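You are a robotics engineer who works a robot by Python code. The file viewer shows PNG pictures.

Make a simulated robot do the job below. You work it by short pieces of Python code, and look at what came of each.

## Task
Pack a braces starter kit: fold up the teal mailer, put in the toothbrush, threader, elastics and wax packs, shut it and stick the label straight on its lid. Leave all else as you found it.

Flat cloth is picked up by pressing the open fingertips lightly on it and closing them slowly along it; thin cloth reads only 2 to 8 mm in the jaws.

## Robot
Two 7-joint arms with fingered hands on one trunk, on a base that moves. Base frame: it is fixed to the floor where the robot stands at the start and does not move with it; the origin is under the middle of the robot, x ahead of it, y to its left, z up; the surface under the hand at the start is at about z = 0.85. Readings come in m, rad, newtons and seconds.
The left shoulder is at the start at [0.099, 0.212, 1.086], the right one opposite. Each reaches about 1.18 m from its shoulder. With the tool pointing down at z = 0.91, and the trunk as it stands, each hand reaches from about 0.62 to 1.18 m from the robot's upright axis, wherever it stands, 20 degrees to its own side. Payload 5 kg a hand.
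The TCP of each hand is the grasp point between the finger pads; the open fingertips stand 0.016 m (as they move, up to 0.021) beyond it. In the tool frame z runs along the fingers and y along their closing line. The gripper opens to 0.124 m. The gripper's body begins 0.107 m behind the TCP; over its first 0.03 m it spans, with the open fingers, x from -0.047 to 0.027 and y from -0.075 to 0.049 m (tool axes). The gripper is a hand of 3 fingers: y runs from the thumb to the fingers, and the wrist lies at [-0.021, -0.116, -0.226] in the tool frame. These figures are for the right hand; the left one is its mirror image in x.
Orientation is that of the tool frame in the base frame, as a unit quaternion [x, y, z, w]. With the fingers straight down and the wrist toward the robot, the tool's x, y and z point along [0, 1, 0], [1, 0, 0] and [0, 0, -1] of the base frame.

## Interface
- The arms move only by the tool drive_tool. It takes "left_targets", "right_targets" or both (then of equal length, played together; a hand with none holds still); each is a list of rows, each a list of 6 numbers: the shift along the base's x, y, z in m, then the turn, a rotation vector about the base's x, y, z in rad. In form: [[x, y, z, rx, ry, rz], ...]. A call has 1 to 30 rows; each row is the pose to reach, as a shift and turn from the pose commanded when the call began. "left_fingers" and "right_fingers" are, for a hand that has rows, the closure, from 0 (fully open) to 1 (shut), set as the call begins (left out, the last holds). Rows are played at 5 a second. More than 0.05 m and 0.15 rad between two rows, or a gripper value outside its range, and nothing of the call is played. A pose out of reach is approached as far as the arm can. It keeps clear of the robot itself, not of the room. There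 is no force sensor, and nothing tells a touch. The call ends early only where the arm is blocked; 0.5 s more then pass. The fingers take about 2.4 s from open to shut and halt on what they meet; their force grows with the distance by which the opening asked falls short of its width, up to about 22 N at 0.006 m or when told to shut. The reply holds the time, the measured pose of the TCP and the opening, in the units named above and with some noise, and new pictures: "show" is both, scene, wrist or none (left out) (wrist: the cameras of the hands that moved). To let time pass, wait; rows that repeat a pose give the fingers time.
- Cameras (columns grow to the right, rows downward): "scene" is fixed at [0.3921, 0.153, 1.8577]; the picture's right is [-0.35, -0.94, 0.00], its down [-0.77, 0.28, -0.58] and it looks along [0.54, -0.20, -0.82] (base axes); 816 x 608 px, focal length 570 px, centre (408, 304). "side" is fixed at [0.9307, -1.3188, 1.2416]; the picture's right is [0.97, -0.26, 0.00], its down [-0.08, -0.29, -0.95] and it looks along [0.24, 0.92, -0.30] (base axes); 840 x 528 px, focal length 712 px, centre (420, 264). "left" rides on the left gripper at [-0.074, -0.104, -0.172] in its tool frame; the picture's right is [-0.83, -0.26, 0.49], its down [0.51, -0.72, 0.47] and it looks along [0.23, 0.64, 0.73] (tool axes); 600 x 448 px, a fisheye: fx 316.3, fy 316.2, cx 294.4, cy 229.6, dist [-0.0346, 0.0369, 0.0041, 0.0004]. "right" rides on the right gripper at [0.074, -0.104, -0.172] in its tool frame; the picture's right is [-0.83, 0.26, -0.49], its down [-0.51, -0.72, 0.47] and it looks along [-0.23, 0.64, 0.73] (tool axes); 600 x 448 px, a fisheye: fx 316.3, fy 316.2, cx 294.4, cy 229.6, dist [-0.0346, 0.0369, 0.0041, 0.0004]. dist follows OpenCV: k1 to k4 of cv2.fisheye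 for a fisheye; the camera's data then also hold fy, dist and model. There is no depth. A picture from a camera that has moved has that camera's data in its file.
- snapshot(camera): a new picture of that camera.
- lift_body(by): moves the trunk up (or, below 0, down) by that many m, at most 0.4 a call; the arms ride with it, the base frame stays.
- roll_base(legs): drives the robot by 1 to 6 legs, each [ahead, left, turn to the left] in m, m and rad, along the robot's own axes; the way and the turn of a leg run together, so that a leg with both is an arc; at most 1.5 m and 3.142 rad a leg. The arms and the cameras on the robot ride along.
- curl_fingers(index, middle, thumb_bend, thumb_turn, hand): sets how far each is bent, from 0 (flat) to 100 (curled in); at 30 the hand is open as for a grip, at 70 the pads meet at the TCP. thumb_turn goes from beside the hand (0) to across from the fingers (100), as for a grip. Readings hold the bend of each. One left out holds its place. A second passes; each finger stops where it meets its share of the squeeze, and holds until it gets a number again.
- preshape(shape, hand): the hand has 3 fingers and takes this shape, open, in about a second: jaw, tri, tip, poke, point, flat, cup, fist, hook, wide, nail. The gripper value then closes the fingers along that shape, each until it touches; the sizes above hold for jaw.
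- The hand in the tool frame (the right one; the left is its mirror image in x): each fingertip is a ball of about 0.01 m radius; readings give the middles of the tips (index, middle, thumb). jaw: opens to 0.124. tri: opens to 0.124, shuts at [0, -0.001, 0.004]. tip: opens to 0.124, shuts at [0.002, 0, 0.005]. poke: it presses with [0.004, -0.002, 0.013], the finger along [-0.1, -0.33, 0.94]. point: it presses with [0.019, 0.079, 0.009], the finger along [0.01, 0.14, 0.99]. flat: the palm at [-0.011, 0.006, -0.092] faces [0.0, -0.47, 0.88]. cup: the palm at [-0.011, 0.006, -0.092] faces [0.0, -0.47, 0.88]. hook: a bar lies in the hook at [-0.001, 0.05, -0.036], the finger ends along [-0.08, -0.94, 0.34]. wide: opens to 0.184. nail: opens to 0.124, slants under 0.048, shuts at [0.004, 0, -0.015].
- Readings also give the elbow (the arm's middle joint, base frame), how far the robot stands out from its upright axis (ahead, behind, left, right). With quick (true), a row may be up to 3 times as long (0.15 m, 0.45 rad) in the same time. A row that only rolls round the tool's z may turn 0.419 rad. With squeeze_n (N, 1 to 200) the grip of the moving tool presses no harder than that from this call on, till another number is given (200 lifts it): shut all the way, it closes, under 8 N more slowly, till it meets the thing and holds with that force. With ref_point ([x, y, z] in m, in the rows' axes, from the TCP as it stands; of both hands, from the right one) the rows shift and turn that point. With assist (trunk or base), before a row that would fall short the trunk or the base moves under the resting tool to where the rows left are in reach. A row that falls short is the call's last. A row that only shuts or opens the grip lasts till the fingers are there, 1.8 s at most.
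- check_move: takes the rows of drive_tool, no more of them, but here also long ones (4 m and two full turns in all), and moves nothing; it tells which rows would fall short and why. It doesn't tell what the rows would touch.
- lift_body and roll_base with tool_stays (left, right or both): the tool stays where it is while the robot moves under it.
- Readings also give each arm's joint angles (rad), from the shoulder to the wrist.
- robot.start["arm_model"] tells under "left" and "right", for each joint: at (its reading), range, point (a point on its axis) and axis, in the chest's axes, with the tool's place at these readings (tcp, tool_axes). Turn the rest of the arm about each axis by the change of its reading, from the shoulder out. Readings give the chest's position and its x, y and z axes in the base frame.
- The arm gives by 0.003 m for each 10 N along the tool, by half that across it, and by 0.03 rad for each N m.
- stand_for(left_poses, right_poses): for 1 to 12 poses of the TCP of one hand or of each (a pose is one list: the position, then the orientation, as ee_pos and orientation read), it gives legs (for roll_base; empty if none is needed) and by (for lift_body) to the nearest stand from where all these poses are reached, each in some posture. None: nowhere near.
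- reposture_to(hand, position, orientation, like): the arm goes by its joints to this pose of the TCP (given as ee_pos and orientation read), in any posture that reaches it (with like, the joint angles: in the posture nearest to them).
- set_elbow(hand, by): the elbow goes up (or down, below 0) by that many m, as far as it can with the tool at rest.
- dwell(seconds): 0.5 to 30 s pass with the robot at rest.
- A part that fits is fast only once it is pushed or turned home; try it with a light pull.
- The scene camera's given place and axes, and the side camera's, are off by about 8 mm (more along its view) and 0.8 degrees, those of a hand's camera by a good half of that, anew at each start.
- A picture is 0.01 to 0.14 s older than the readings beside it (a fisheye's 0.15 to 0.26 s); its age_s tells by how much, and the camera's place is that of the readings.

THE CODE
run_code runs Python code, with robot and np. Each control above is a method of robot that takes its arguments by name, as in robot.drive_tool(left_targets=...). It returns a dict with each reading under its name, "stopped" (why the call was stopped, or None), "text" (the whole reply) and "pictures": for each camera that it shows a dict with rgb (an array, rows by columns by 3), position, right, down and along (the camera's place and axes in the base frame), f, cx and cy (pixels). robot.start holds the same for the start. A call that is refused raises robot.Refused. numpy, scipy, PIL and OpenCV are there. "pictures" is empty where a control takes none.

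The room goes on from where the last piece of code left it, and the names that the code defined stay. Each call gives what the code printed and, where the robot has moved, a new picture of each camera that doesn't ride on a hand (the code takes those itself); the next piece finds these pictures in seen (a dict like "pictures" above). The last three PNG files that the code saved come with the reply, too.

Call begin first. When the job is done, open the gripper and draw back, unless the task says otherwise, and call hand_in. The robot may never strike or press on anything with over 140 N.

Request:
begin()

```text
The code runs in /workdir/runs/start0.
clock: 0.0
left_ee_pos: [0.6293, 0.297, 1.0154]
left_orientation: [0.707, 0.707, -0.001, 0.0]
left_finger_gap: 0.1236
left_shape: jaw
left_bend: [30.0, 30.0, 30.0, 97.0]
left_fingertips: [[-0.0087, 0.0709, 0.0039], [0.0161, 0.0713, 0.005], [0.0004, -0.0721, 0.002]]
left_joint angles: [1.525, 0.909, -0.288, 2.267, 1.065, -1.977, 0.771]
left_elbow: [0.3558, 0.5829, 0.9268]
right_ee_pos: [0.8269, -0.1763, 0.9877]
right_orientation: [0.708, 0.707, 0.0, 0.0]
right_finger_gap: 0.1239
right_shape: jaw
right_bend: [30.0, 30.0, 30.0, 97.0]
right_fingertips: [[0.0095, 0.0704, 0.0033], [-0.0166, 0.0713, 0.0051], [0.0004, -0.0721, 0.0019]]
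right_joint angles: [1.953, 0.731, -0.953, 1.81, -2.19, 1.648, -2.293]
right_elbow: [0.4702, -0.5108, 1.0146]
trunk travel left (down, up): [-0.275, 0.288]
robot x, y, heading: [0.0031, 0.0004, 0.002]
stands out: [0.922, 0.297, 0.68, 0.605]
chest position: [0.0827, -0.0005, 1.0999]
chest axes: [[0.8074, 0.0, -0.59], [0.0, 1.0, 0.0], [0.59, 0.0, 0.8074]]
at 0 s; pictures: scene, side
```

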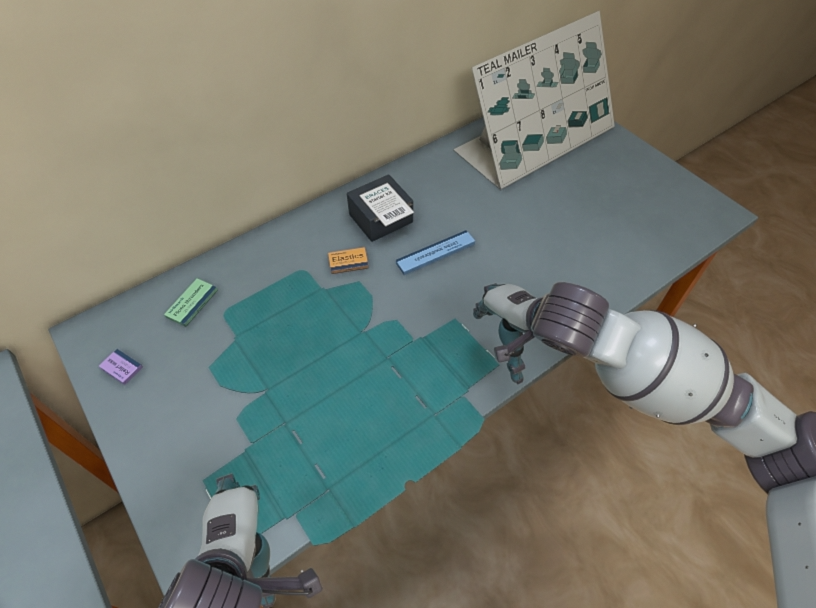

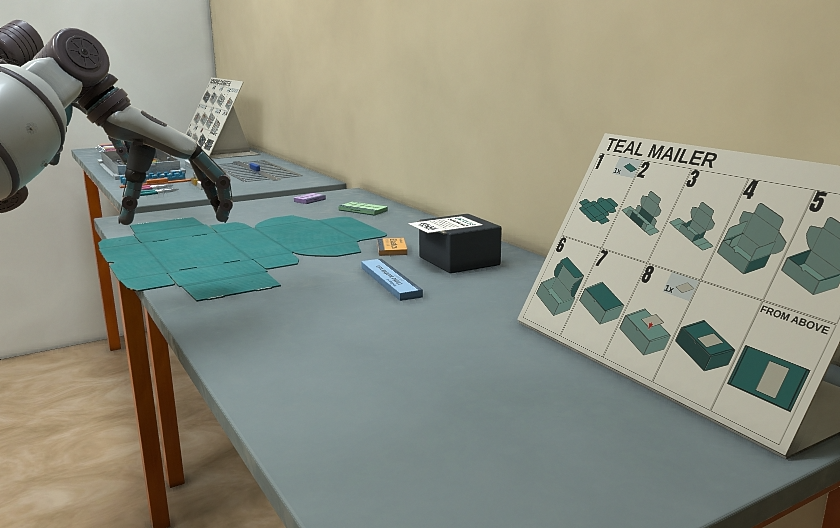

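```python
from PIL import Image
import cv2, time
print(robot.start.keys())
print(robot.start['arm_model'])
P=robot.start['pictures']
for k,v in P.items():
    print(k,{a:b for a,b in v.items() if a!='rgb'})
def crop(rgb,x0,y0,x1,y1,s,name):
    im=Image.fromarray(rgb[y0:y1,x0:x1]).resize((int((x1-x0)*s),int((y1-y0)*s)),Image.LANCZOS); im.save(name)
crop(P['side']['rgb'],510,120,840,470,3.5,'a.png')
crop(P['scene']['rgb'],180,240,520,560,3.5,'b.png')
l=robot.snapshot(camera='left'); r=robot.snapshot(camera='right')
print(l.keys())
pl=l['pictures']['left']; pr=r['pictures']['right']
print({a:b for a,b in pl.items() if a!='rgb'})
Image.fromarray(np.hstack([pl['rgb'],pr['rgb']])).save('c.png')
```

```text
dict_keys(['stopped', 'text', 'clock', 'left_ee_pos', 'left_orientation', 'left_finger_gap', 'left_shape', 'left_bend', 'left_fingertips', 'left_joint angles', 'left_elbow', 'right_ee_pos', 'right_orientation', 'right_finger_gap', 'right_shape', 'right_bend', 'right_fingertips', 'right_joint angles', 'right_elbow', 'trunk travel left (down, up)', 'robot x, y, heading', 'stands out', 'chest position', 'chest axes', 'pictures', 'arm_model'])
{'left': {'at': [1.52472, 0.90949, -0.28833, 2.26771, 1.06465, -1.97781, 0.77231], 'range': [[-1.15192, 2.96706], [-0.40143, 2.56563], [-2.56563, 2.56563], [0.03491, 2.51327], [-2.86234, 2.86234], [-2.00713, 2.00713], [-3.00197, 3.00197]], 'point': [[0.02, 0.1279, 0.0], [0.02, 0.2117, 0.0], [0.108, 0.325, -0.0041], [0.3231, 0.583, 0.0205], [0.3197, 0.5102, 0.1467], [0.2632, 0.3179, 0.3704], [0.3158, 0.3179, 0.3544]], 'axis': [[0.0, -1.0, 0.0], [0.0461, 0.0, 0.9989], [-0.6135, -0.7892, 0.0283], [0.7427, -0.5888, -0.3189], [0.188, 0.6404, -0.7446], [-0.2021, -0.7167, -0.6675], [-0.957, -0.0001, 0.29]], 'slides': [False, False, False, False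, False, False, False], 'tcp': [0.4897, 0.2965, 0.2566], 'tool_axes': [[-0.0003, 1.0, -0.0005], [0.8075, 0.0005, 0.5898], [0.5898, -0.0002, -0.8075]]}, 'right': {'at': [1.95372, 0.73199, -0.95278, 1.8106, -2.18952, 1.64811, -2.29371], 'range': [[-1.15192, 2.96706], [-0.40143, 2.56563], [-2.56563, 2.56563], [0.03491, 2.51327], [-2.86234, 2.86234], [-2.00713, 2.00713], [-3.00197, 3.00197]], 'point': [[0.02, -0.128, 0.0], [0.02, -0.2117, 0.0], [0.119, -0.3077, 0.0399], [0.3604, -0.5097, 0.1596], [0.4035, -0.4222, 0.268], [0.4385, -0.1977, 0.4643], [0.4912, -0.1977, 0.4484]], 'axis': [[0.0, -1.0, 0.0], [0.3737, 0.0, -0.9276], [0.6899, -0.6684, 0.2779], [-0.6638, -0.4309, 0.6113], [0.1168, 0.7476, 0.6538], [-0.2168, 0.6616, -0.7178], [0.9573, 0.0, -0.2891]], 'slides': [False, False, False, False, False, False, False], 'tcp': [0.6651, -0.1764, 0.3507], 'tool_axes': [[0.0, 1.0, 0.0], [0.807, 0.0, 0.5905], [0.5905, 0.0, -0.807]]}}
scene {'position': array([0.3921, 0.153 , 1.8577]), 'right': array([-0.3464, -0.9381,  0.    ]), 'down': array([-0.7667,  0.2831, -0.5762]), 'along': array([ 0.5405, -0.1996, -0.8173]), 'f': 569.8, 'cx': 408.0, 'cy': 304.0, 'age_s': 0.116}
right {'position': array([ 0.7244, -0.1007,  1.1608]), 'right': array([ 0.2621, -0.8298,  0.4926]), 'down': array([-0.7211, -0.5077, -0.4715]), 'along': array([ 0.6413, -0.2317, -0.7314]), 'f': 316.3, 'cx': 294.4, 'cy': 229.6, 'fy': 316.2, 'dist': array([-0.0346,  0.0369,  0.0041,  0.0004]), 'model': 'fisheye', 'age_s': 0.222}
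left {'position': array([0.5255, 0.2219, 1.1871]), 'right': array([-0.2625, -0.8303, -0.4917]), 'down': array([-0.7225,  0.5068, -0.4702]), 'along': array([ 0.6397,  0.2319, -0.7329]), 'f': 316.3, 'cx': 294.4, 'cy': 229.6, 'fy': 316.2, 'dist': array([-0.0346,  0.0369,  0.0041,  0.0004]), 'model': 'fisheye', 'age_s': 0.224}
side {'position': array([ 0.9307, -1.3188,  1.2416]), 'right': array([ 0.9669, -0.255 ,  0.    ]), 'down': array([-0.0757, -0.2869, -0.955 ]), 'along': array([ 0.2436,  0.9234, -0.2968]), 'f': 711.5, 'cx': 420.0, 'cy': 264.0, 'age_s': 0.109}
dict_keys(['stopped', 'text', 'taken', 'pictures'])
{'position': array([0.5255, 0.2219, 1.1871]), 'right': array([-0.2625, -0.8303, -0.4917]), 'down': array([-0.7225,  0.5068, -0.4702]), 'along': array([ 0.6397,  0.2319, -0.7329]), 'f': 316.3, 'cx': 294.4, 'cy': 229.6, 'fy': 316.2, 'dist': array([-0.0346,  0.0369,  0.0041,  0.0004]), 'model': 'fisheye', 'age_s': 0.224}
at 0 s; pictures: a.png, b.png, c.png
```

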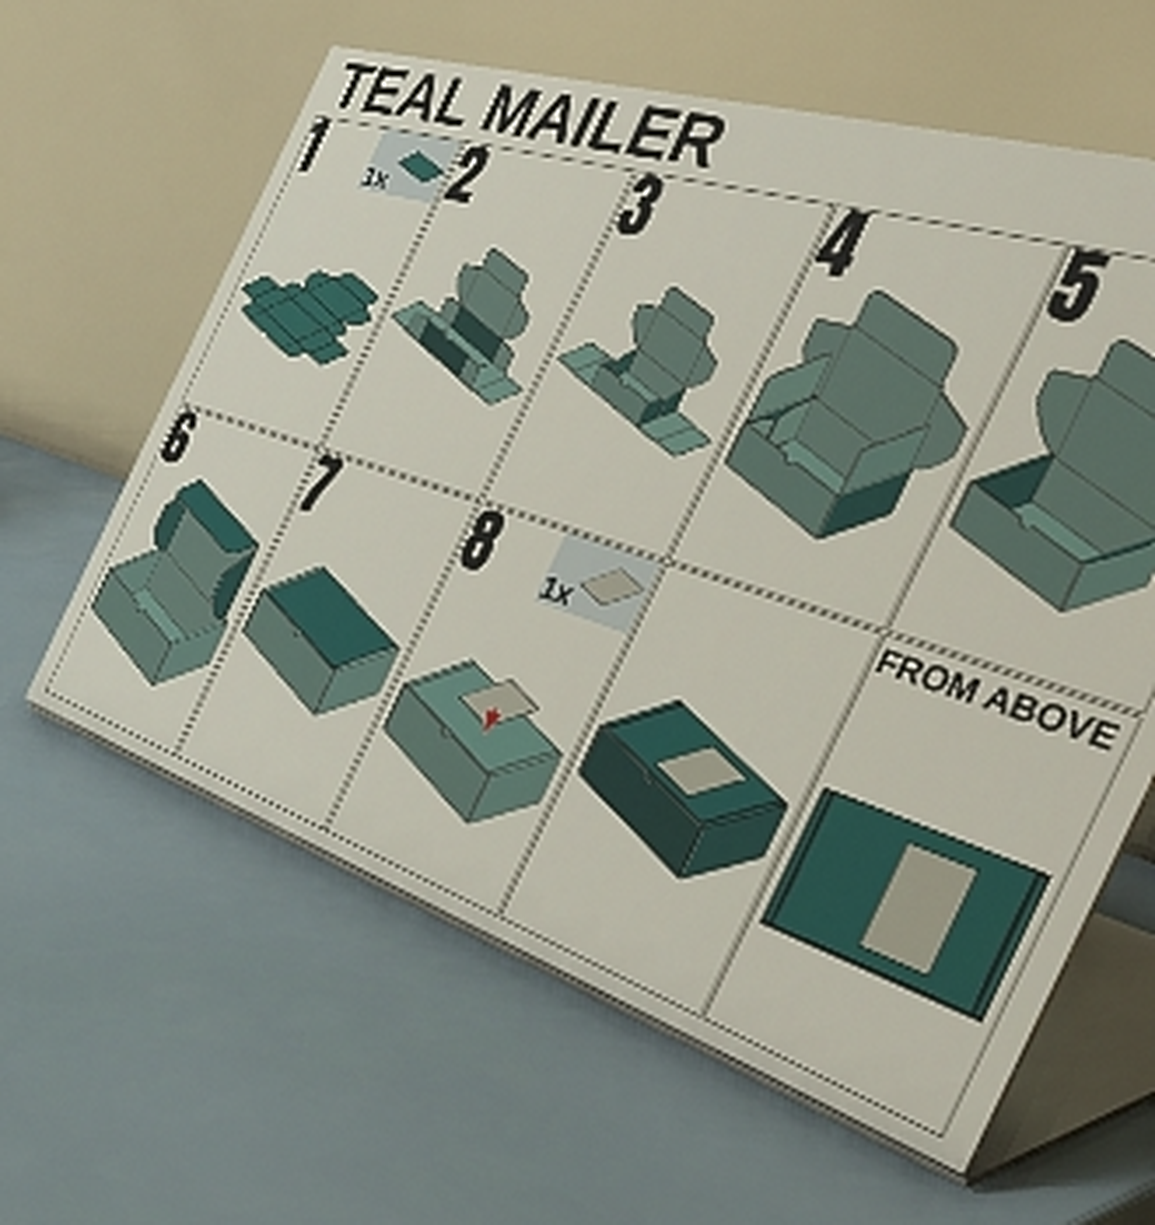

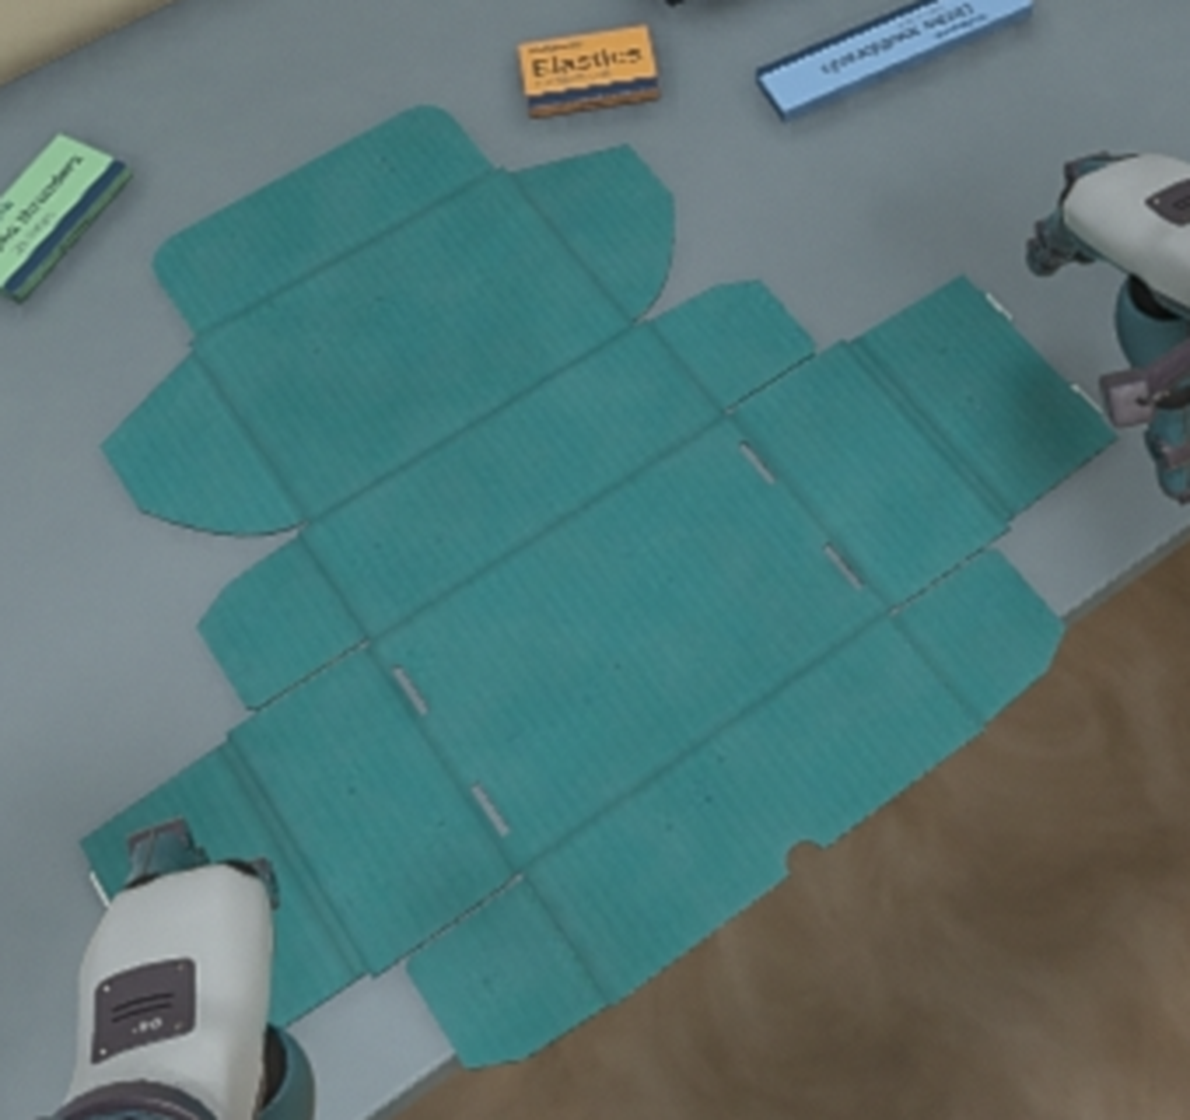

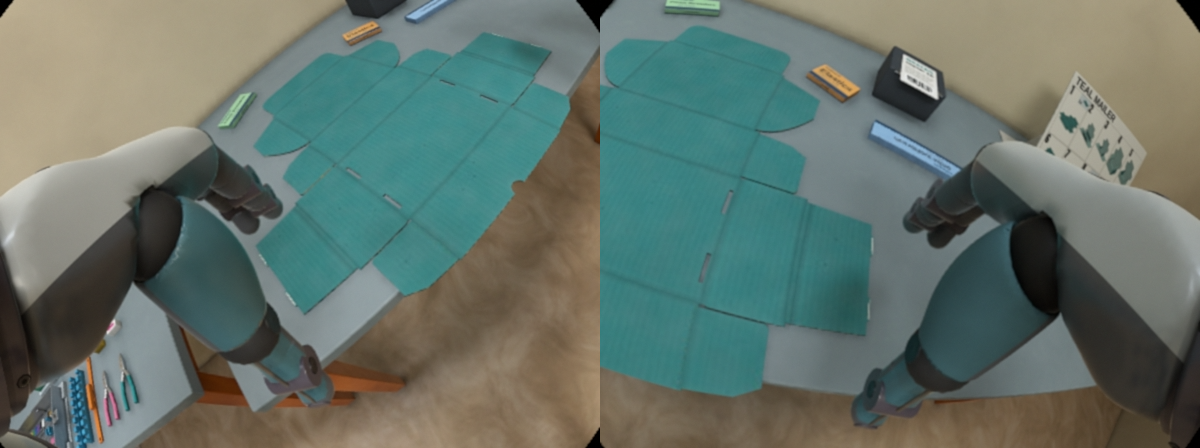

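```python
from scipy.spatial.transform import Rotation as Rot
from PIL import ImageDraw, ImageFont
np.set_printoptions(precision=4,suppress=True,linewidth=160)
def proj(c,X):
    X=np.asarray(X,float); d=X-c['position']
    x=d@c['right']; y=d@c['down']; z=d@c['along']
    if c.get('model')=='fisheye':
        r=np.hypot(x,y); th=np.arctan2(r,z); k=c['dist']
        td=th*(1+k[0]*th**2+k[1]*th**4+k[2]*th**6+k[3]*th**8)
        s=td/np.maximum(r,1e-9)
        return np.stack([c['cx']+c['f']*x*s,c['cy']+c['fy']*y*s],-1)
    return np.stack([c['cx']+c['f']*x/z,c['cy']+c['f']*y/z],-1)
def ray(c,u,v):
    if c.get('model')=='fisheye':
        a=(u-c['cx'])/c['f']; b=(v-c['cy'])/c['fy']; td=np.hypot(a,b); th=td; k=c['dist']
        for i in range(20):
            th=td/(1+k[0]*th**2+k[1]*th**4+k[2]*th**6+k[3]*th**8)
        d=np.array([a/td*np.sin(th),b/td*np.sin(th),np.cos(th)])
    else:
        d=np.array([(u-c['cx'])/c['f'],(v-c['cy'])/c['f'],1.])
    w=d[0]*c['right']+d[1]*c['down']+d[2]*c['along']
    return w/np.linalg.norm(w)
def onz(c,u,v,z):
    w=ray(c,u,v); return c['position']+w*(z-c['position'][2])/w[2]
def tri(obs):
    A=np.zeros((3,3));b=np.zeros(3)
    for c,u,v in obs:
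        w=ray(c,u,v); M=np.eye(3)-np.outer(w,w); A+=M; b+=M@c['position']
    X=np.linalg.solve(A,b)
    return X,[np.round(proj(c,X)-[u,v],1) for c,u,v in obs]
def ortho(c,z,x0,x1,y0,y1,ppm=2000,name=None,grid=0.05):
    H=int((x1-x0)*ppm); W=int((y1-y0)*ppm)
    xs=x1-(np.arange(H))/ppm; ys=y1-(np.arange(W))/ppm
    X=np.stack(np.broadcast_arrays(xs[:,None],ys[None,:],z),-1)
    uv=proj(c,X).astype(np.float32)
    im=cv2.remap(c['rgb'],uv[...,0],uv[...,1],cv2.INTER_CUBIC)
    im=np.ascontiguousarray(im)
    if grid:
        for x in np.arange(np.ceil(x0/grid)*grid,x1,grid):
            r=int(round((x1-x)*ppm))
            cv2.putText(im,'%.2f'%x,(2,r+4),0,0.45,(255,255,0),1)
            for y in np.arange(np.ceil(y0/grid)*grid,y1,grid):
                cc=int(round((y1-y)*ppm)); cv2.drawMarker(im,(cc,r),(255,255,0),cv2.MARKER_CROSS,7,1)
        for y in np.arange(np.ceil(y0/grid)*grid,y1,grid):
            cc=int(round((y1-y)*ppm)); cv2.putText(im,'%.2f'%y,(cc-18,12),0,0.45,(255,255,0),1)
    if name: Image.fromarray(im).save(name)
    return im
S0=P['scene']; D0=P['side']; L0=pl; R0=pr
ortho(S0,0.85,0.55,1.35,-0.6,0.6,1200,'a.png',0.1)
ortho(L0,0.85,0.55,1.25,-0.25,0.45,1400,'b.png',0.1)
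ortho(R0,0.85,0.55,1.25,-0.25,0.45,1400,'c.png',0.1)
```

```text
at 0 s; pictures: a.png, b.png, c.png
```

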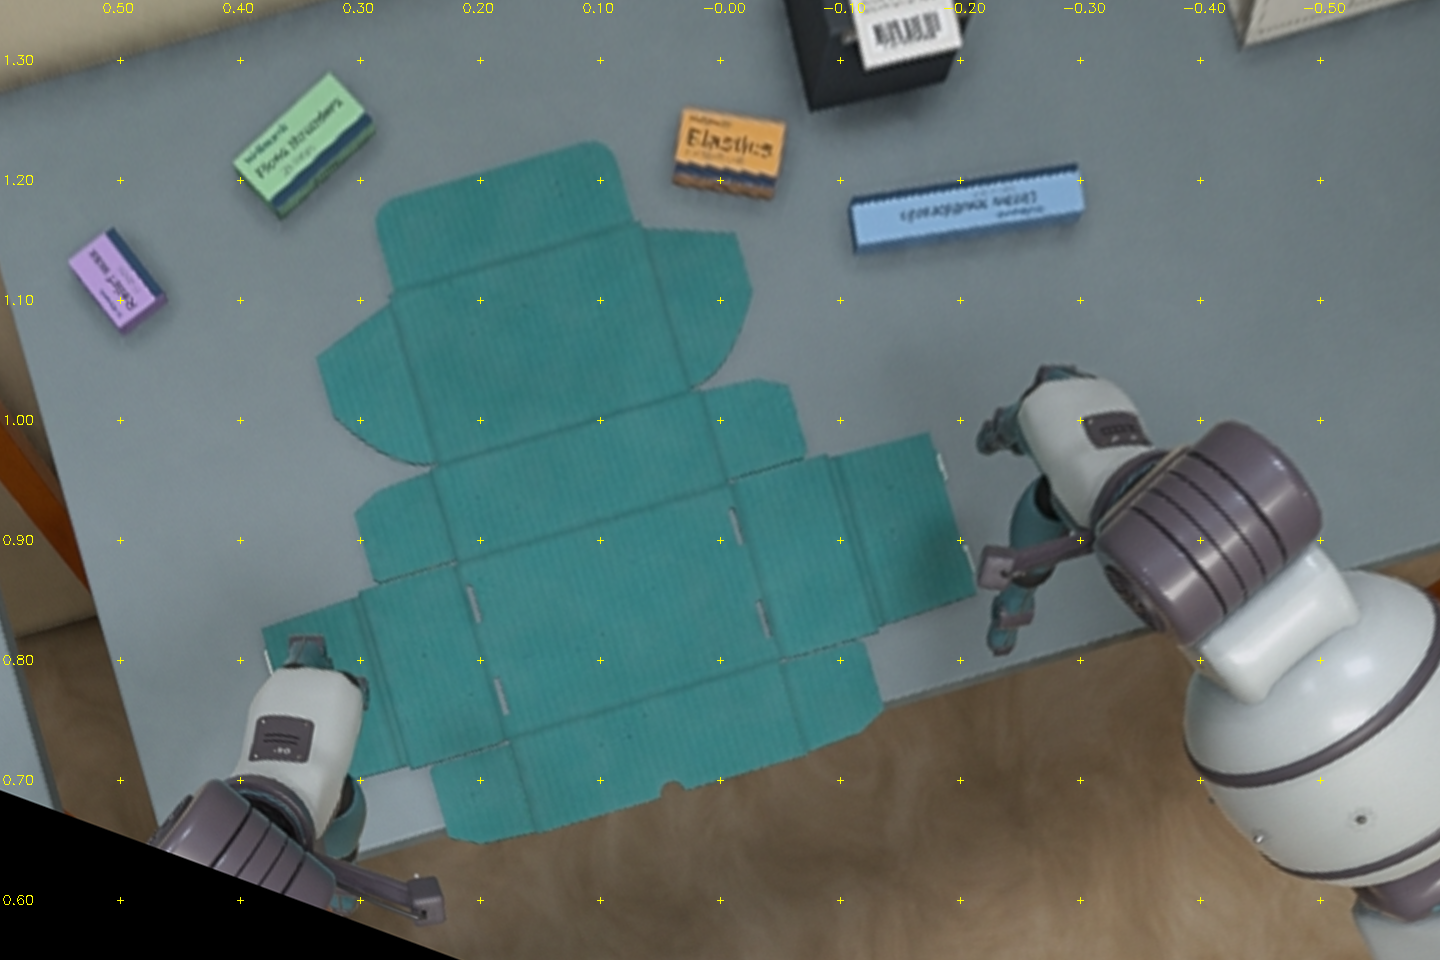

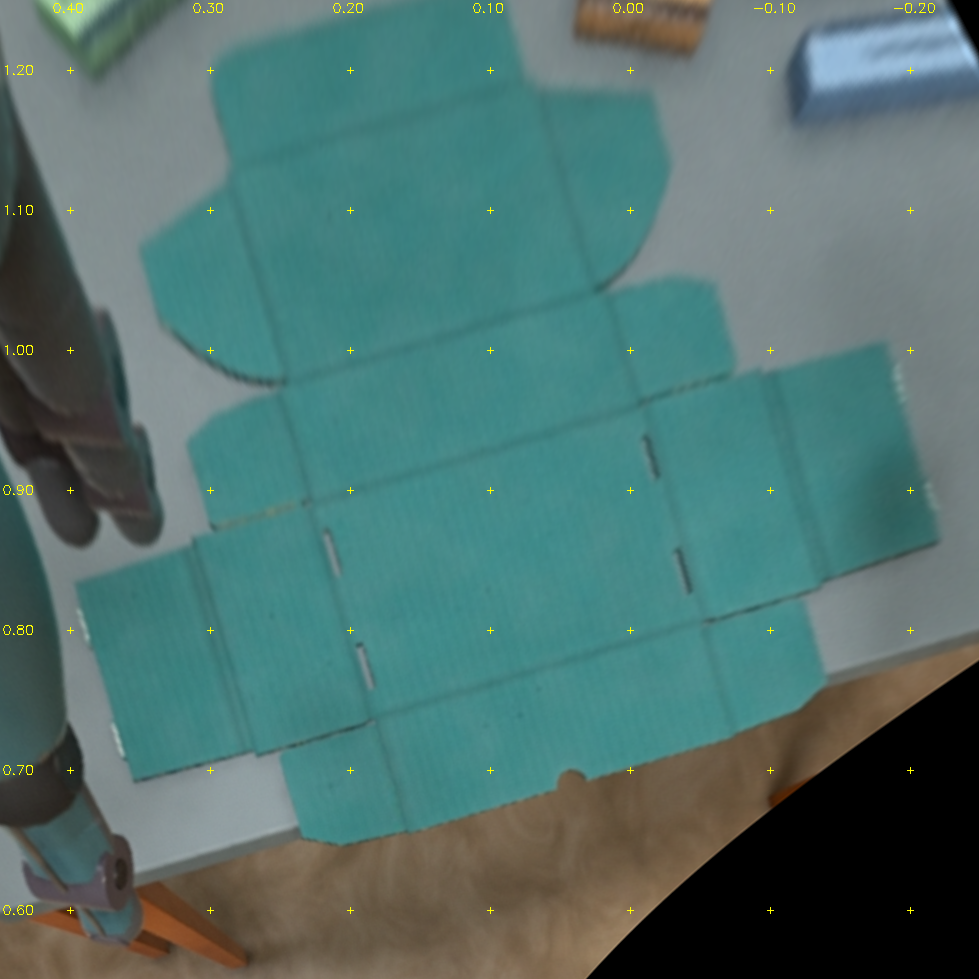

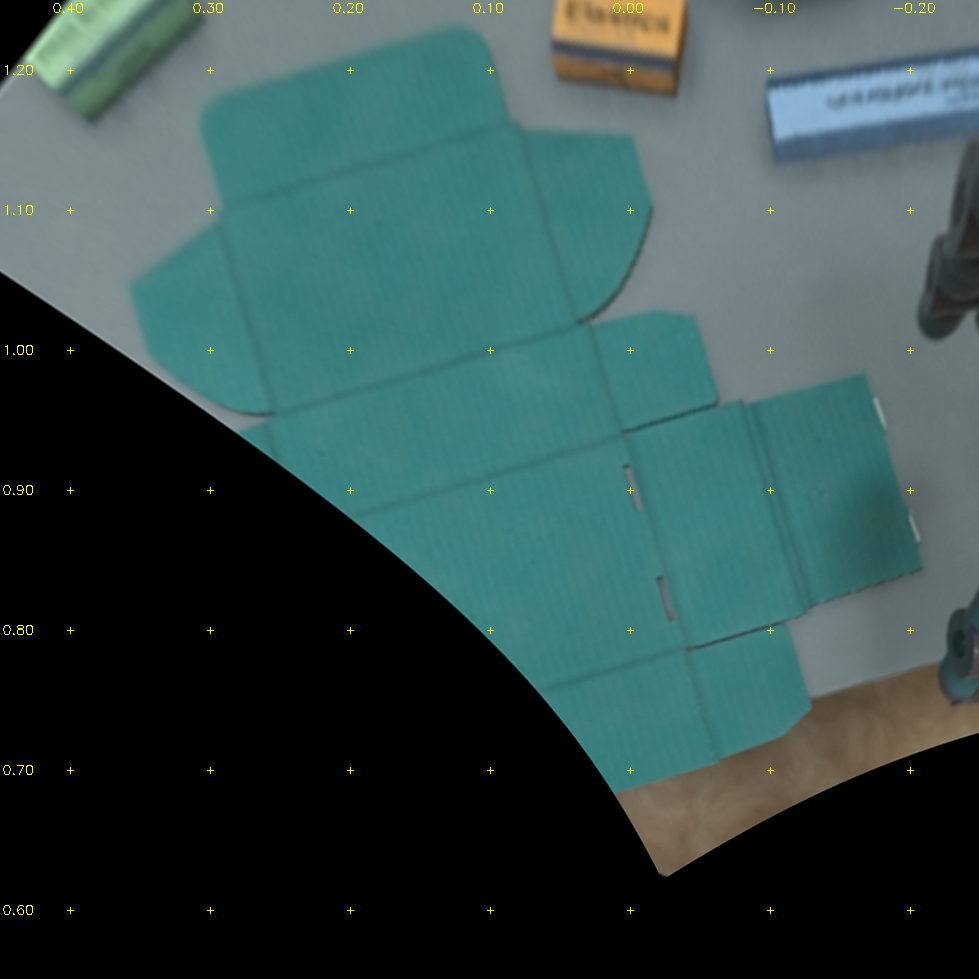

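```python
import pickle
ST={'r':robot.start}
CMD={h:[np.array(robot.start[h+'_ee_pos']),Rot.from_quat(robot.start[h+'_orientation'])] for h in('left','right')}
def upd(r):
    if 'left_ee_pos' in r: ST['r']=r
    if r.get('stopped'): print('STOPPED:',r['stopped'])
    return r
def meas(h):
    r=ST['r']; return np.array(r[h+'_ee_pos']),Rot.from_quat(r[h+'_orientation'])
def sync(h=None):
    for k in ([h] if h else ['left','right']): CMD[k]=list(meas(k))
def snap(cam):
    c=robot.snapshot(camera=cam)['pictures'][cam]; c['name']=cam
    return c
r=upd(robot.roll_base(legs=[[0.0,-0.13,0.262]])); print(r['text']); sync()
VIEWS=[]
for c,n in((L0,'left'),(R0,'right'),(S0,'scene'),(D0,'side')):
    c['name']=n; VIEWS.append(c)
a=snap('left'); b=snap('right'); VIEWS+=[a,b]
Image.fromarray(np.hstack([a['rgb'],b['rgb']])).save('c.png')
```

```text
clock: 1.9
left_ee_pos: [0.5464, 0.3231, 1.0158]
left_orientation: [0.608, 0.794, 0.0, 0.001]
left_finger_gap: 0.1236
left_shape: jaw
left_bend: [30.0, 30.0, 30.0, 97.0]
left_fingertips: [[-0.0087, 0.0709, 0.0039], [0.0161, 0.0713, 0.005], [0.0004, -0.0721, 0.002]]
left_joint angles: [1.524, 0.909, -0.288, 2.267, 1.065, -1.977, 0.771]
left_elbow: [0.2111, 0.5289, 0.9228]
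right_ee_pos: [0.8608, -0.0819, 0.989]
right_orientation: [0.609, 0.793, 0.0, 0.0]
right_finger_gap: 0.1238
right_shape: jaw
right_bend: [30.0, 30.0, 30.0, 97.0]
right_fingertips: [[0.0095, 0.0704, 0.0033], [-0.0166, 0.0713, 0.0051], [0.0004, -0.0721, 0.0019]]
right_joint angles: [1.955, 0.731, -0.953, 1.81, -2.19, 1.648, -2.293]
right_elbow: [0.6007, -0.4948, 1.0149]
trunk travel left (down, up): [-0.275, 0.288]
robot x, y, heading: [0.0136, -0.1248, 0.259]
stands out: [0.922, 0.297, 0.68, 0.604]
chest position: [0.0965, -0.1033, 1.0984]
chest axes: [[0.7799, 0.2086, -0.5902], [-0.2587, 0.966, -0.0005], [0.57, 0.153, 0.8073]]
at 2 s; pictures: scene, side, c.png
```

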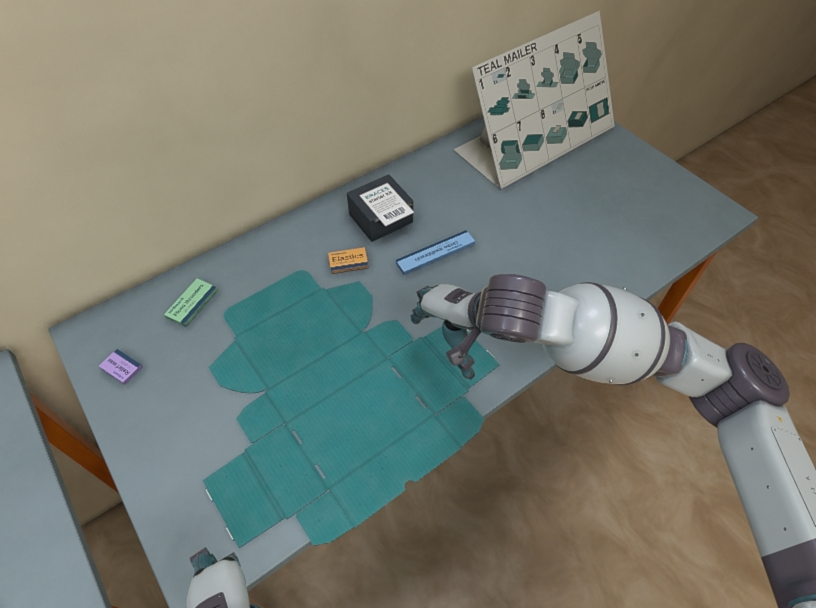

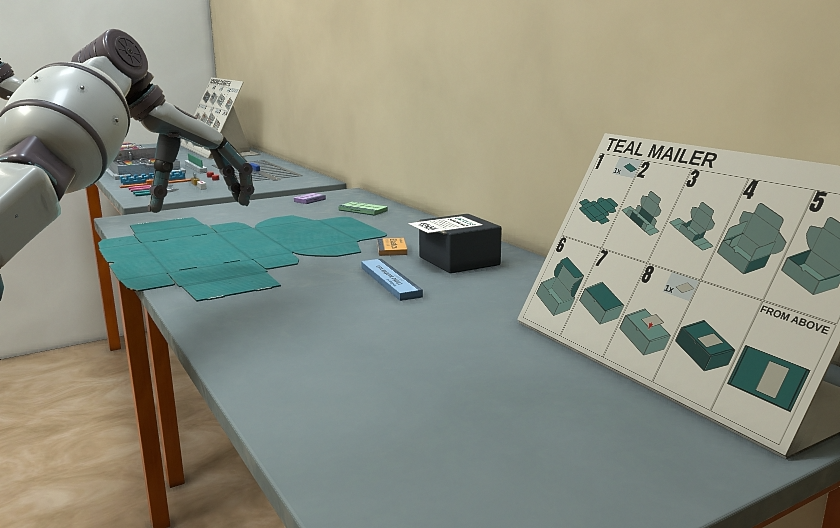

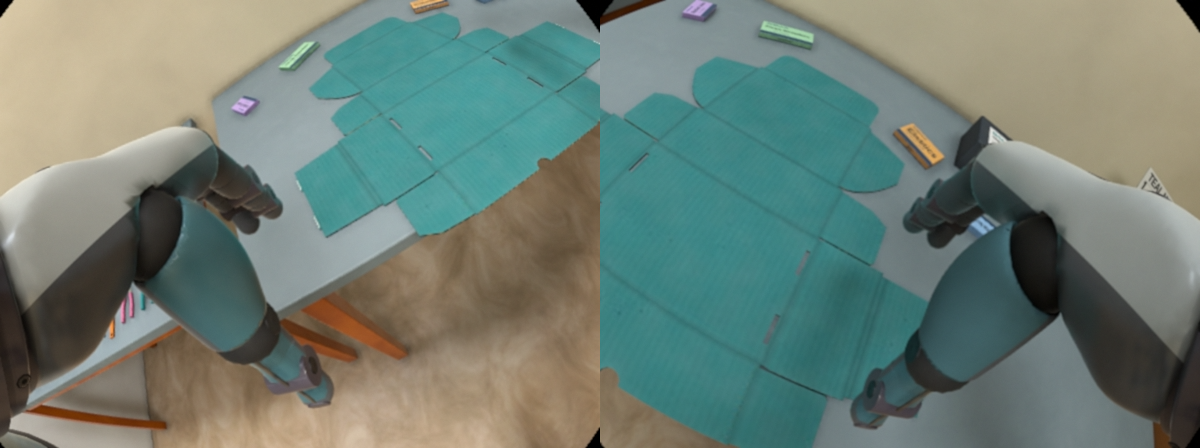

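```python
TH=np.radians(15.0); TO=np.array([0.843,0.087,0.0])
RT=Rot.from_euler('z',TH)
def W(p): return RT.apply(np.asarray(p,float))+TO      # table -> base
def Tb(p): return RT.inv().apply(np.asarray(p,float)-TO)
RD=Rot.from_matrix(np.array([[0,1,0],[1,0,0],[0,0,-1.]]).T)
def ori(yaw=0,pitch=0,roll=0):
    # table frame; pitch>0: fingers tilt ahead; roll>0: fingers tilt to the left; then yaw
    return Rot.from_euler('z',yaw,degrees=True)*Rot.from_euler('x',roll,degrees=True)*Rot.from_euler('y',-pitch,degrees=True)*RD
def cur(h):
    return Tb(CMD[h][0]),RT.inv()*CMD[h][1]
def mT(h):
    p,R=meas(h); return Tb(p),RT.inv()*R
def dense(h,way,step,astep):
    p,R=cur(h); ns=[]
    for q,Q in way:
        q=np.asarray(q,float); Q=R if Q is None else Q
        ns.append(max(1,int(np.ceil(max(np.linalg.norm(q-p)/step,(Q*R.inv()).magnitude()/astep)-1e-6)))); p,R=q,Q
    return ns
def expand(h,way,ns):
    p,R=cur(h); out=[]
    for (q,Q),n in zip(way,ns):
        q=np.asarray(q,float); Q=R if Q is None else Q; rv=(Q*R.inv()).as_rotvec()
        for i in range(1,n+1): out.append((p+(q-p)*i/n,Rot.from_rotvec(rv*i/n)*R))
        p,R=q,Q
    return out
def rows(h,seq):
    p0,R0=CMD[h]
    return [list(map(float,np.r_[W(p)-p0,((RT*R)*R0.inv()).as_rotvec()])) for p,R in seq]
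def go(left=None,right=None,step=0.03,astep=0.1,lf=None,rf=None,check=False,quiet=False,**kw):
    ways={h:w for h,w in(('left',left),('right',right)) if w is not None}
    for h in ways:
        if isinstance(ways[h],tuple): ways[h]=[ways[h]]
    ns={h:dense(h,w,step,astep) for h,w in ways.items()}
    if len(ways)==2:
        assert len(ns['left'])==len(ns['right'])
        m=list(np.maximum(ns['left'],ns['right'])); ns={h:m for h in ways}
    seqs={h:expand(h,ways[h],ns[h]) for h in ways}
    N=len(list(seqs.values())[0])
    if check:
        idx=np.unique(np.linspace(0,N-1,min(N,30)).round().astype(int))
        r=robot.check_move(**{h+'_targets':rows(h,[seqs[h][i] for i in idx]) for h in ways}); print(r['text']); return r
    for i in range(0,N,30):
        a={h+'_targets':rows(h,seqs[h][i:i+30]) for h in ways}
        if lf is not None: a['left_fingers']=lf
        if rf is not None: a['right_fingers']=rf
        r=upd(robot.drive_tool(**a,**kw))
        for h in ways:
            p,R=seqs[h][i:i+30][-1]; CMD[h]=[W(p),RT*R]
        if r.get('stopped'):
            print(r['text'][:600])
            for h in ways: sync(h)
            raise RuntimeError('stopped')
    if not quiet:
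        for h in ways: rep(h)
    return r
def rep(h):
    p,R=mT(h); q,Q=cur(h)
    print(h,'at',p,'err mm',np.round((p-q)*1000,1),'rot err deg',np.round(np.degrees((R*Q.inv()).as_rotvec()),1),'J',np.round(ST['r'][h+'_joint angles'],2))
def tips(h):
    p,R=mT(h); return p+R.apply(np.array(ST['r'][h+'_fingertips']))
for h in('left','right'): rep(h)
r=upd(robot.lift_body(by=0.15)); print(r['text']); sync()
for h in('left','right'): rep(h)
```

```text
left at [-0.2254  0.3048  1.0158] err mm [0. 0. 0.] rot err deg [0. 0. 0.] J [ 1.52  0.91 -0.29  2.27  1.06 -1.98  0.77]
right at [-0.0265 -0.1678  0.989 ] err mm [0. 0. 0.] rot err deg [0. 0. 0.] J [ 1.96  0.73 -0.95  1.81 -2.19  1.65 -2.29]
clock: 4.3
left_ee_pos: [0.5489, 0.3238, 1.1645]
left_orientation: [0.609, 0.794, 0.001, 0.0]
left_finger_gap: 0.1236
left_shape: jaw
left_bend: [30.0, 30.0, 30.0, 97.0]
left_fingertips: [[-0.0087, 0.0709, 0.0039], [0.0161, 0.0713, 0.005], [0.0004, -0.0721, 0.002]]
left_joint angles: [1.438, 0.906, -0.349, 2.206, 1.049, -1.946, 0.754]
left_elbow: [0.1959, 0.5254, 1.078]
right_ee_pos: [0.8601, -0.083, 1.1363]
right_orientation: [0.609, 0.793, 0.002, -0.002]
right_finger_gap: 0.1238
right_shape: jaw
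right_bend: [30.0, 30.0, 30.0, 97.0]
right_fingertips: [[0.0095, 0.0704, 0.0033], [-0.0166, 0.0713, 0.0051], [0.0004, -0.0721, 0.0019]]
right_joint angles: [1.937, 0.749, -1.11, 1.735, -2.117, 1.546, -2.278]
right_elbow: [0.5825, -0.5075, 1.1996]
trunk travel left (down, up): [-0.425, 0.138]
robot x, y, heading: [0.0138, -0.1252, 0.259]
stands out: [0.923, 0.262, 0.678, 0.607]
chest position: [0.072, -0.1104, 1.2368]
chest axes: [[0.8522, 0.2283, -0.4708], [-0.2588, 0.9659, 0.0], [0.4548, 0.1218, 0.8822]]
left at [-0.2228  0.3048  1.1645] err mm [0. 0. 0.] rot err deg [0. 0. 0.] J [ 1.44  0.91 -0.35  2.21  1.05 -1.95  0.75]
right at [-0.0275 -0.1686  1.1363] err mm [0. 0. 0.] rot err deg [0. 0. 0.] J [ 1.94  0.75 -1.11  1.74 -2.12  1.55 -2.28]
at 4 s; pictures: scene, side
```

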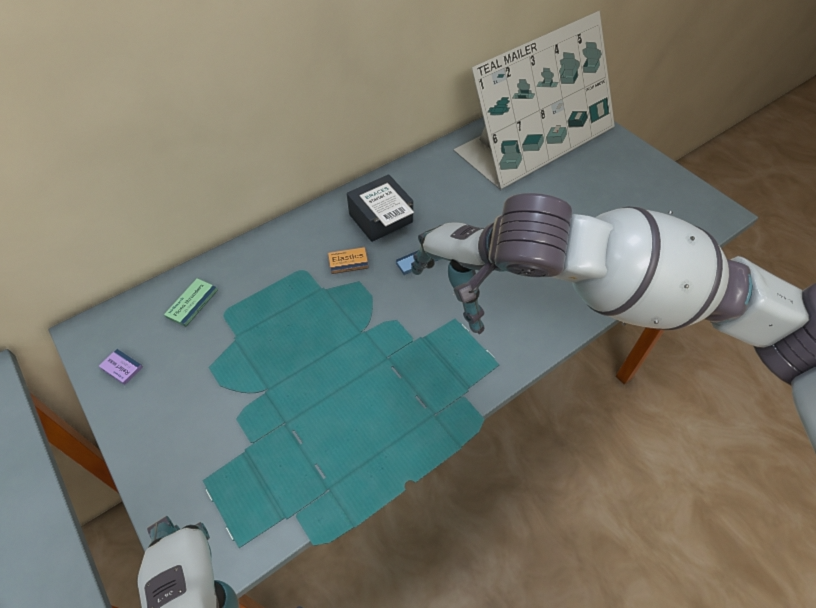

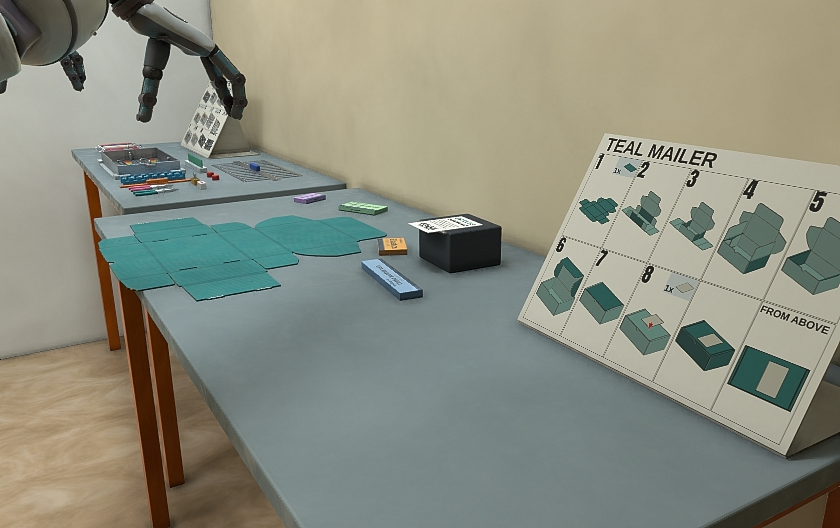

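```python
S1=snap('scene'); 
poses=[([-0.05,0.25,1.05],(0,0,0)),([0.0,0.22,0.98],(-30,0,0)),([0.10,0.22,0.98],(-60,10,0)),([0.12,0.2,1.0],(0,20,0)),([-0.05,0.22,0.98],(15,10,0))]
ims=[]
for p,o in poses:
    pr_=[p[0],-p[1],p[2]]
    go(left=(p,ori(*o)),right=(pr_,ori(-o[0],o[1],-o[2])))
    robot.dwell(seconds=0.5)
    a=snap('left'); b=snap('right'); VIEWS+=[a,b]; ims.append(np.hstack([a['rgb'],b['rgb']]))
Image.fromarray(np.vstack(ims[:3])).save('a.png')
```

```text
left at [-0.0508  0.2498  1.0506] err mm [-0.8 -0.2  0.6] rot err deg [-0.   0.3 -0. ] J [ 1.53  0.77 -0.74  1.83  0.83 -1.6   0.7 ]
right at [-0.0489 -0.249   1.0535] err mm [1.1 1.  3.5] rot err deg [-0.2  0.  -0. ] J [ 1.79  0.92 -1.12  1.82 -2.14  1.4  -2.32]
left at [-0.0031  0.2193  0.9815] err mm [-3.1 -0.7  1.5] rot err deg [0.1 0.1 0. ] J [ 1.49  0.7  -0.76  1.6   1.06 -1.33  0.09]
right at [ 0.001  -0.2188  0.9815] err mm [1.  1.2 1.5] rot err deg [-0.4 -0.1  0.2] J [ 1.73  0.84 -1.13  1.59 -1.89  1.12 -2.98]
left at [0.0167 0.2201 0.9812] err mm [-83.3   0.1   1.2] rot err deg [ 6.1  6.  25.2] J [ 1.52  0.69 -0.76  1.53  1.13 -1.29 -0.03]
right at [ 0.0094 -0.2181  0.9824] err mm [-90.6   1.9   2.4] rot err deg [ -6.7   6.3 -27.2] J [ 2.07  0.88 -1.63  1.55 -1.65  0.86 -3.  ]
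left at [0.0362 0.2    1.0009] err mm [-83.8   0.    0.9] rot err deg [-6.7  8.1 24.3] J [ 1.47  0.55 -0.78  1.7   0.32 -1.62  1.1 ]
right at [ 0.03   -0.1991  1.0019] err mm [-90.    0.9   1.9] rot err deg [  7.1   8.9 -26.3] J [ 2.07  0.75 -1.64  1.71 -2.39  1.36 -1.56]
left at [-0.1357  0.2237  0.9818] err mm [-85.7   3.7   1.8] rot err deg [-4.5  7.5 24.7] J [ 1.5   0.74 -0.94  2.05  0.57 -2.01  1.52]
right at [-0.1402 -0.2184  0.9789] err mm [-90.2   1.6  -1.1] rot err deg [  4.4   8.1 -26.9] J [ 2.07  0.87 -1.65  2.05 -2.22  1.73 -1.26]
at 18 s; pictures: scene, side, a.png
```

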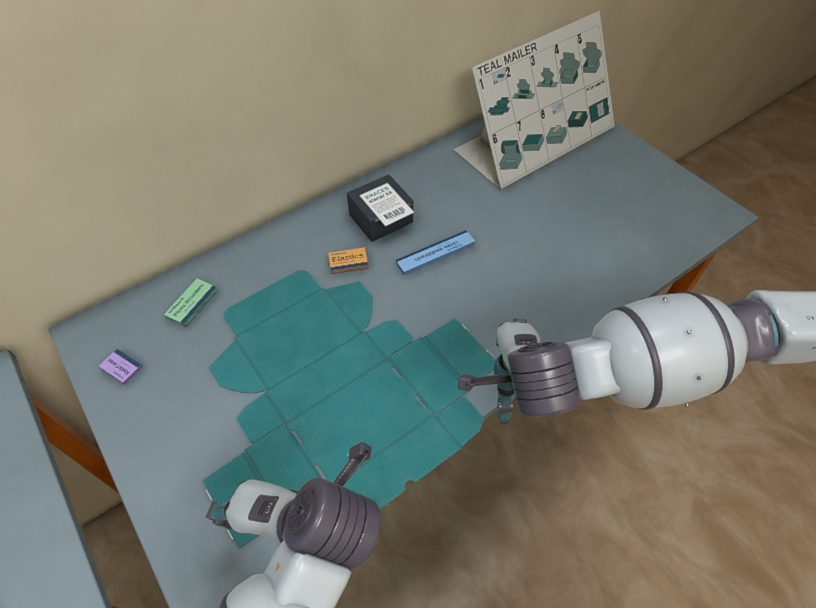

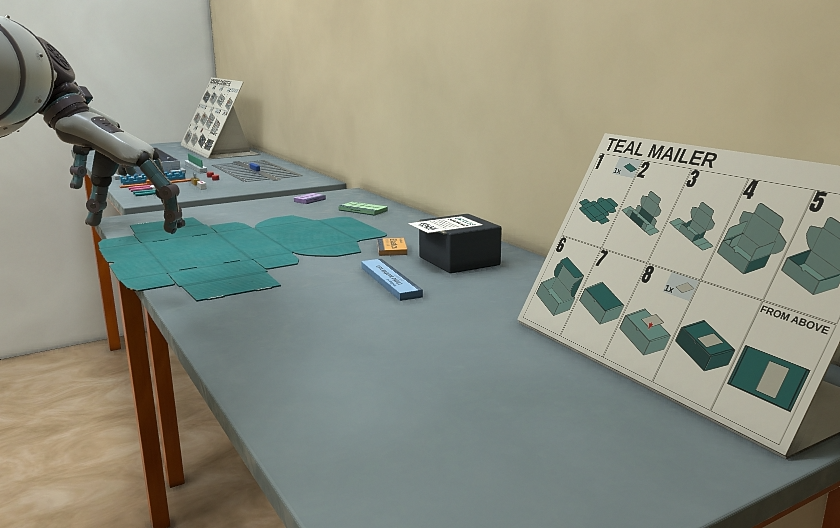

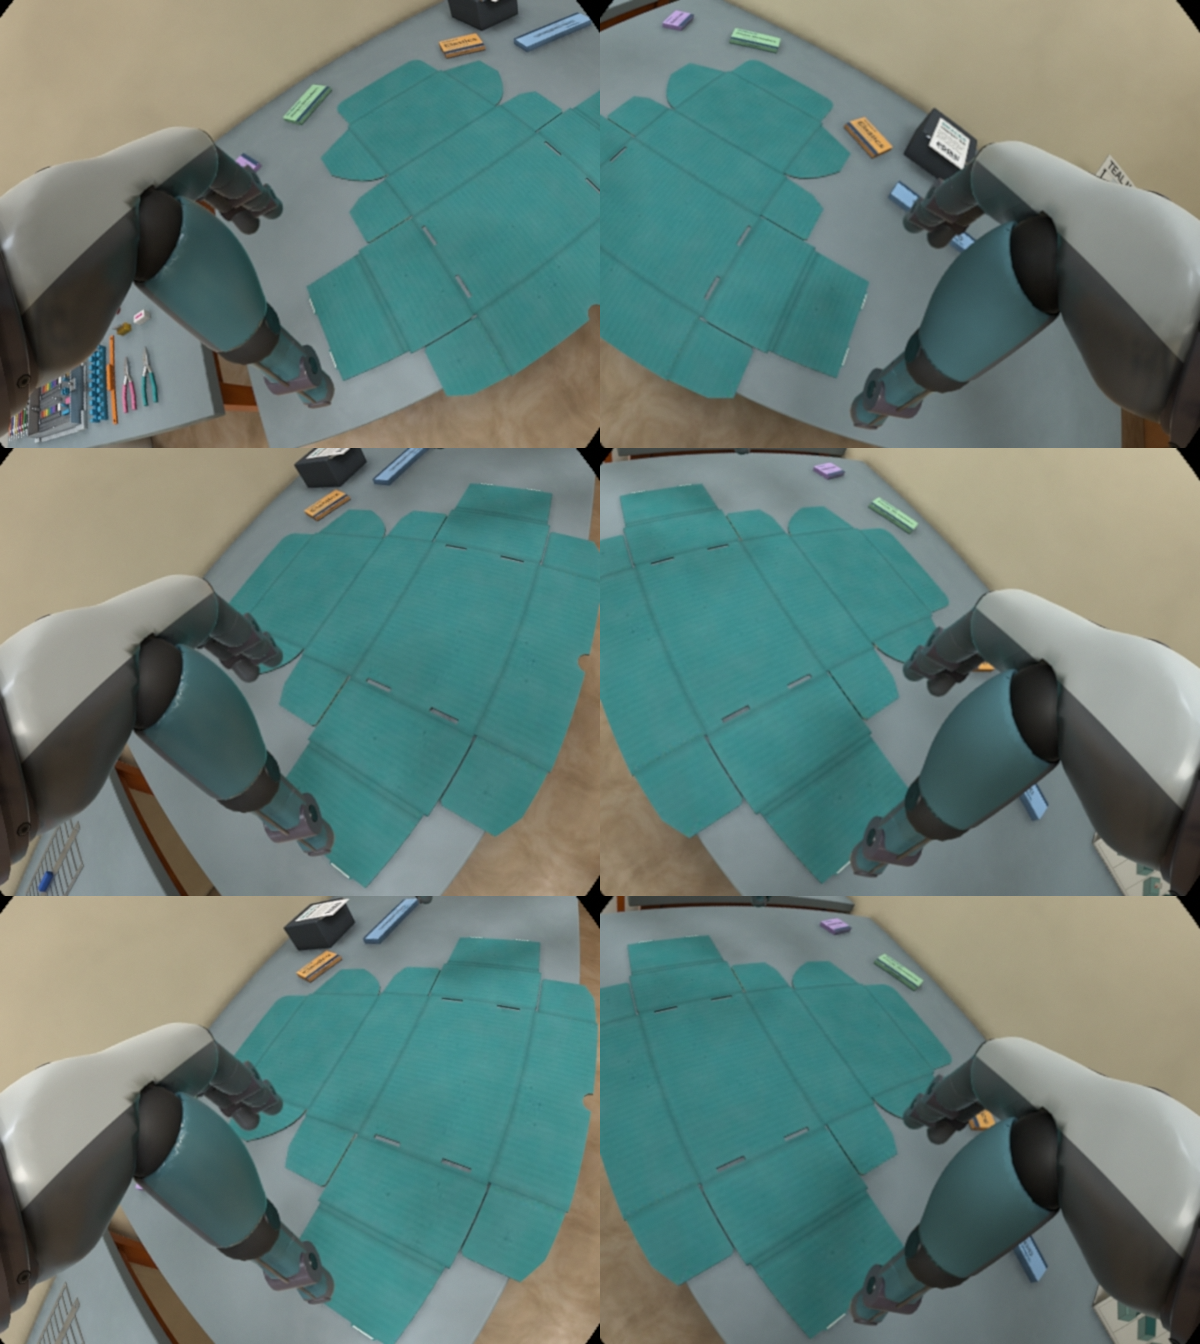

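```python
sync()
def go(left=None,right=None,step=0.03,astep=0.1,lf=None,rf=None,check=False,quiet=False,tol=0.02,**kw):
    ways={h:w for h,w in(('left',left),('right',right)) if w is not None}
    for h in ways:
        if isinstance(ways[h],tuple): ways[h]=[ways[h]]
    ns={h:dense(h,w,step,astep) for h,w in ways.items()}
    if len(ways)==2:
        assert len(ns['left'])==len(ns['right'])
        m=list(np.maximum(ns['left'],ns['right'])); ns={h:m for h in ways}
    seqs={h:expand(h,ways[h],ns[h]) for h in ways}
    N=len(list(seqs.values())[0])
    if check:
        idx=np.unique(np.linspace(0,N-1,min(N,30)).round().astype(int))
        r=robot.check_move(**{h+'_targets':rows(h,[seqs[h][i] for i in idx]) for h in ways}); print(r['text']); return r
    for i in range(0,N,30):
        a={h+'_targets':rows(h,seqs[h][i:i+30]) for h in ways}
        if lf is not None: a['left_fingers']=lf
        if rf is not None: a['right_fingers']=rf
        r=upd(robot.drive_tool(**a,**kw))
        extra=[l for l in r['text'].split('\n') if l.split(':')[0] not in r]
        if extra: print('MSG:',extra)
        bad=bool(r.get('stopped')) or any('short' in l for l in extra)
        for h in ways:
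            p,R=seqs[h][i:i+30][-1]; CMD[h]=[W(p),RT*R]
            if np.linalg.norm(meas(h)[0]-CMD[h][0])>tol or (meas(h)[1]*CMD[h][1].inv()).magnitude()>0.12: bad=True
        if bad:
            for h in ways: rep(h); sync(h)
            raise RuntimeError('stopped or short')
    if not quiet:
        for h in ways: rep(h)
    return r
def repost(h,p,R,like=None):
    a=dict(hand=h,position=list(map(float,W(p))),orientation=list(map(float,(RT*R).as_quat())))
    if like is not None: a['like']=list(map(float,like))
    r=upd(robot.reposture_to(**a)); CMD[h]=[W(p),RT*R]; rep(h)
    if np.linalg.norm(meas(h)[0]-CMD[h][0])>0.01: sync(h); print(r['text'])
go(left=([-0.05,0.25,1.12],ori()),right=([-0.05,-0.25,1.15],ori()))
repost('right',[-0.05,-0.25,1.15],ori(),like=[1.6,0.8,-0.8,1.8,0.85,-1.55,0.7])
```

```text
left at [-0.0506  0.2478  1.1164] err mm [-0.6 -2.2 -3.6] rot err deg [-0.  -0.3  0.3] J [ 1.74  0.82 -0.89  1.81  0.96 -1.59  0.76]
right at [-0.0499 -0.2505  1.1533] err mm [ 0.1 -0.5  3.3] rot err deg [-0.3 -0.2 -0.1] J [ 2.23  0.95 -1.49  1.78 -1.92  1.34 -2.28]
right at [-0.0507 -0.2496  1.15  ] err mm [-0.7  0.4  0. ] rot err deg [ 0.2 -0.1  0. ] J [ 2.    0.92 -1.17  1.78  1.13 -1.47  0.8 ]
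at 27 s; pictures: scene, side
```

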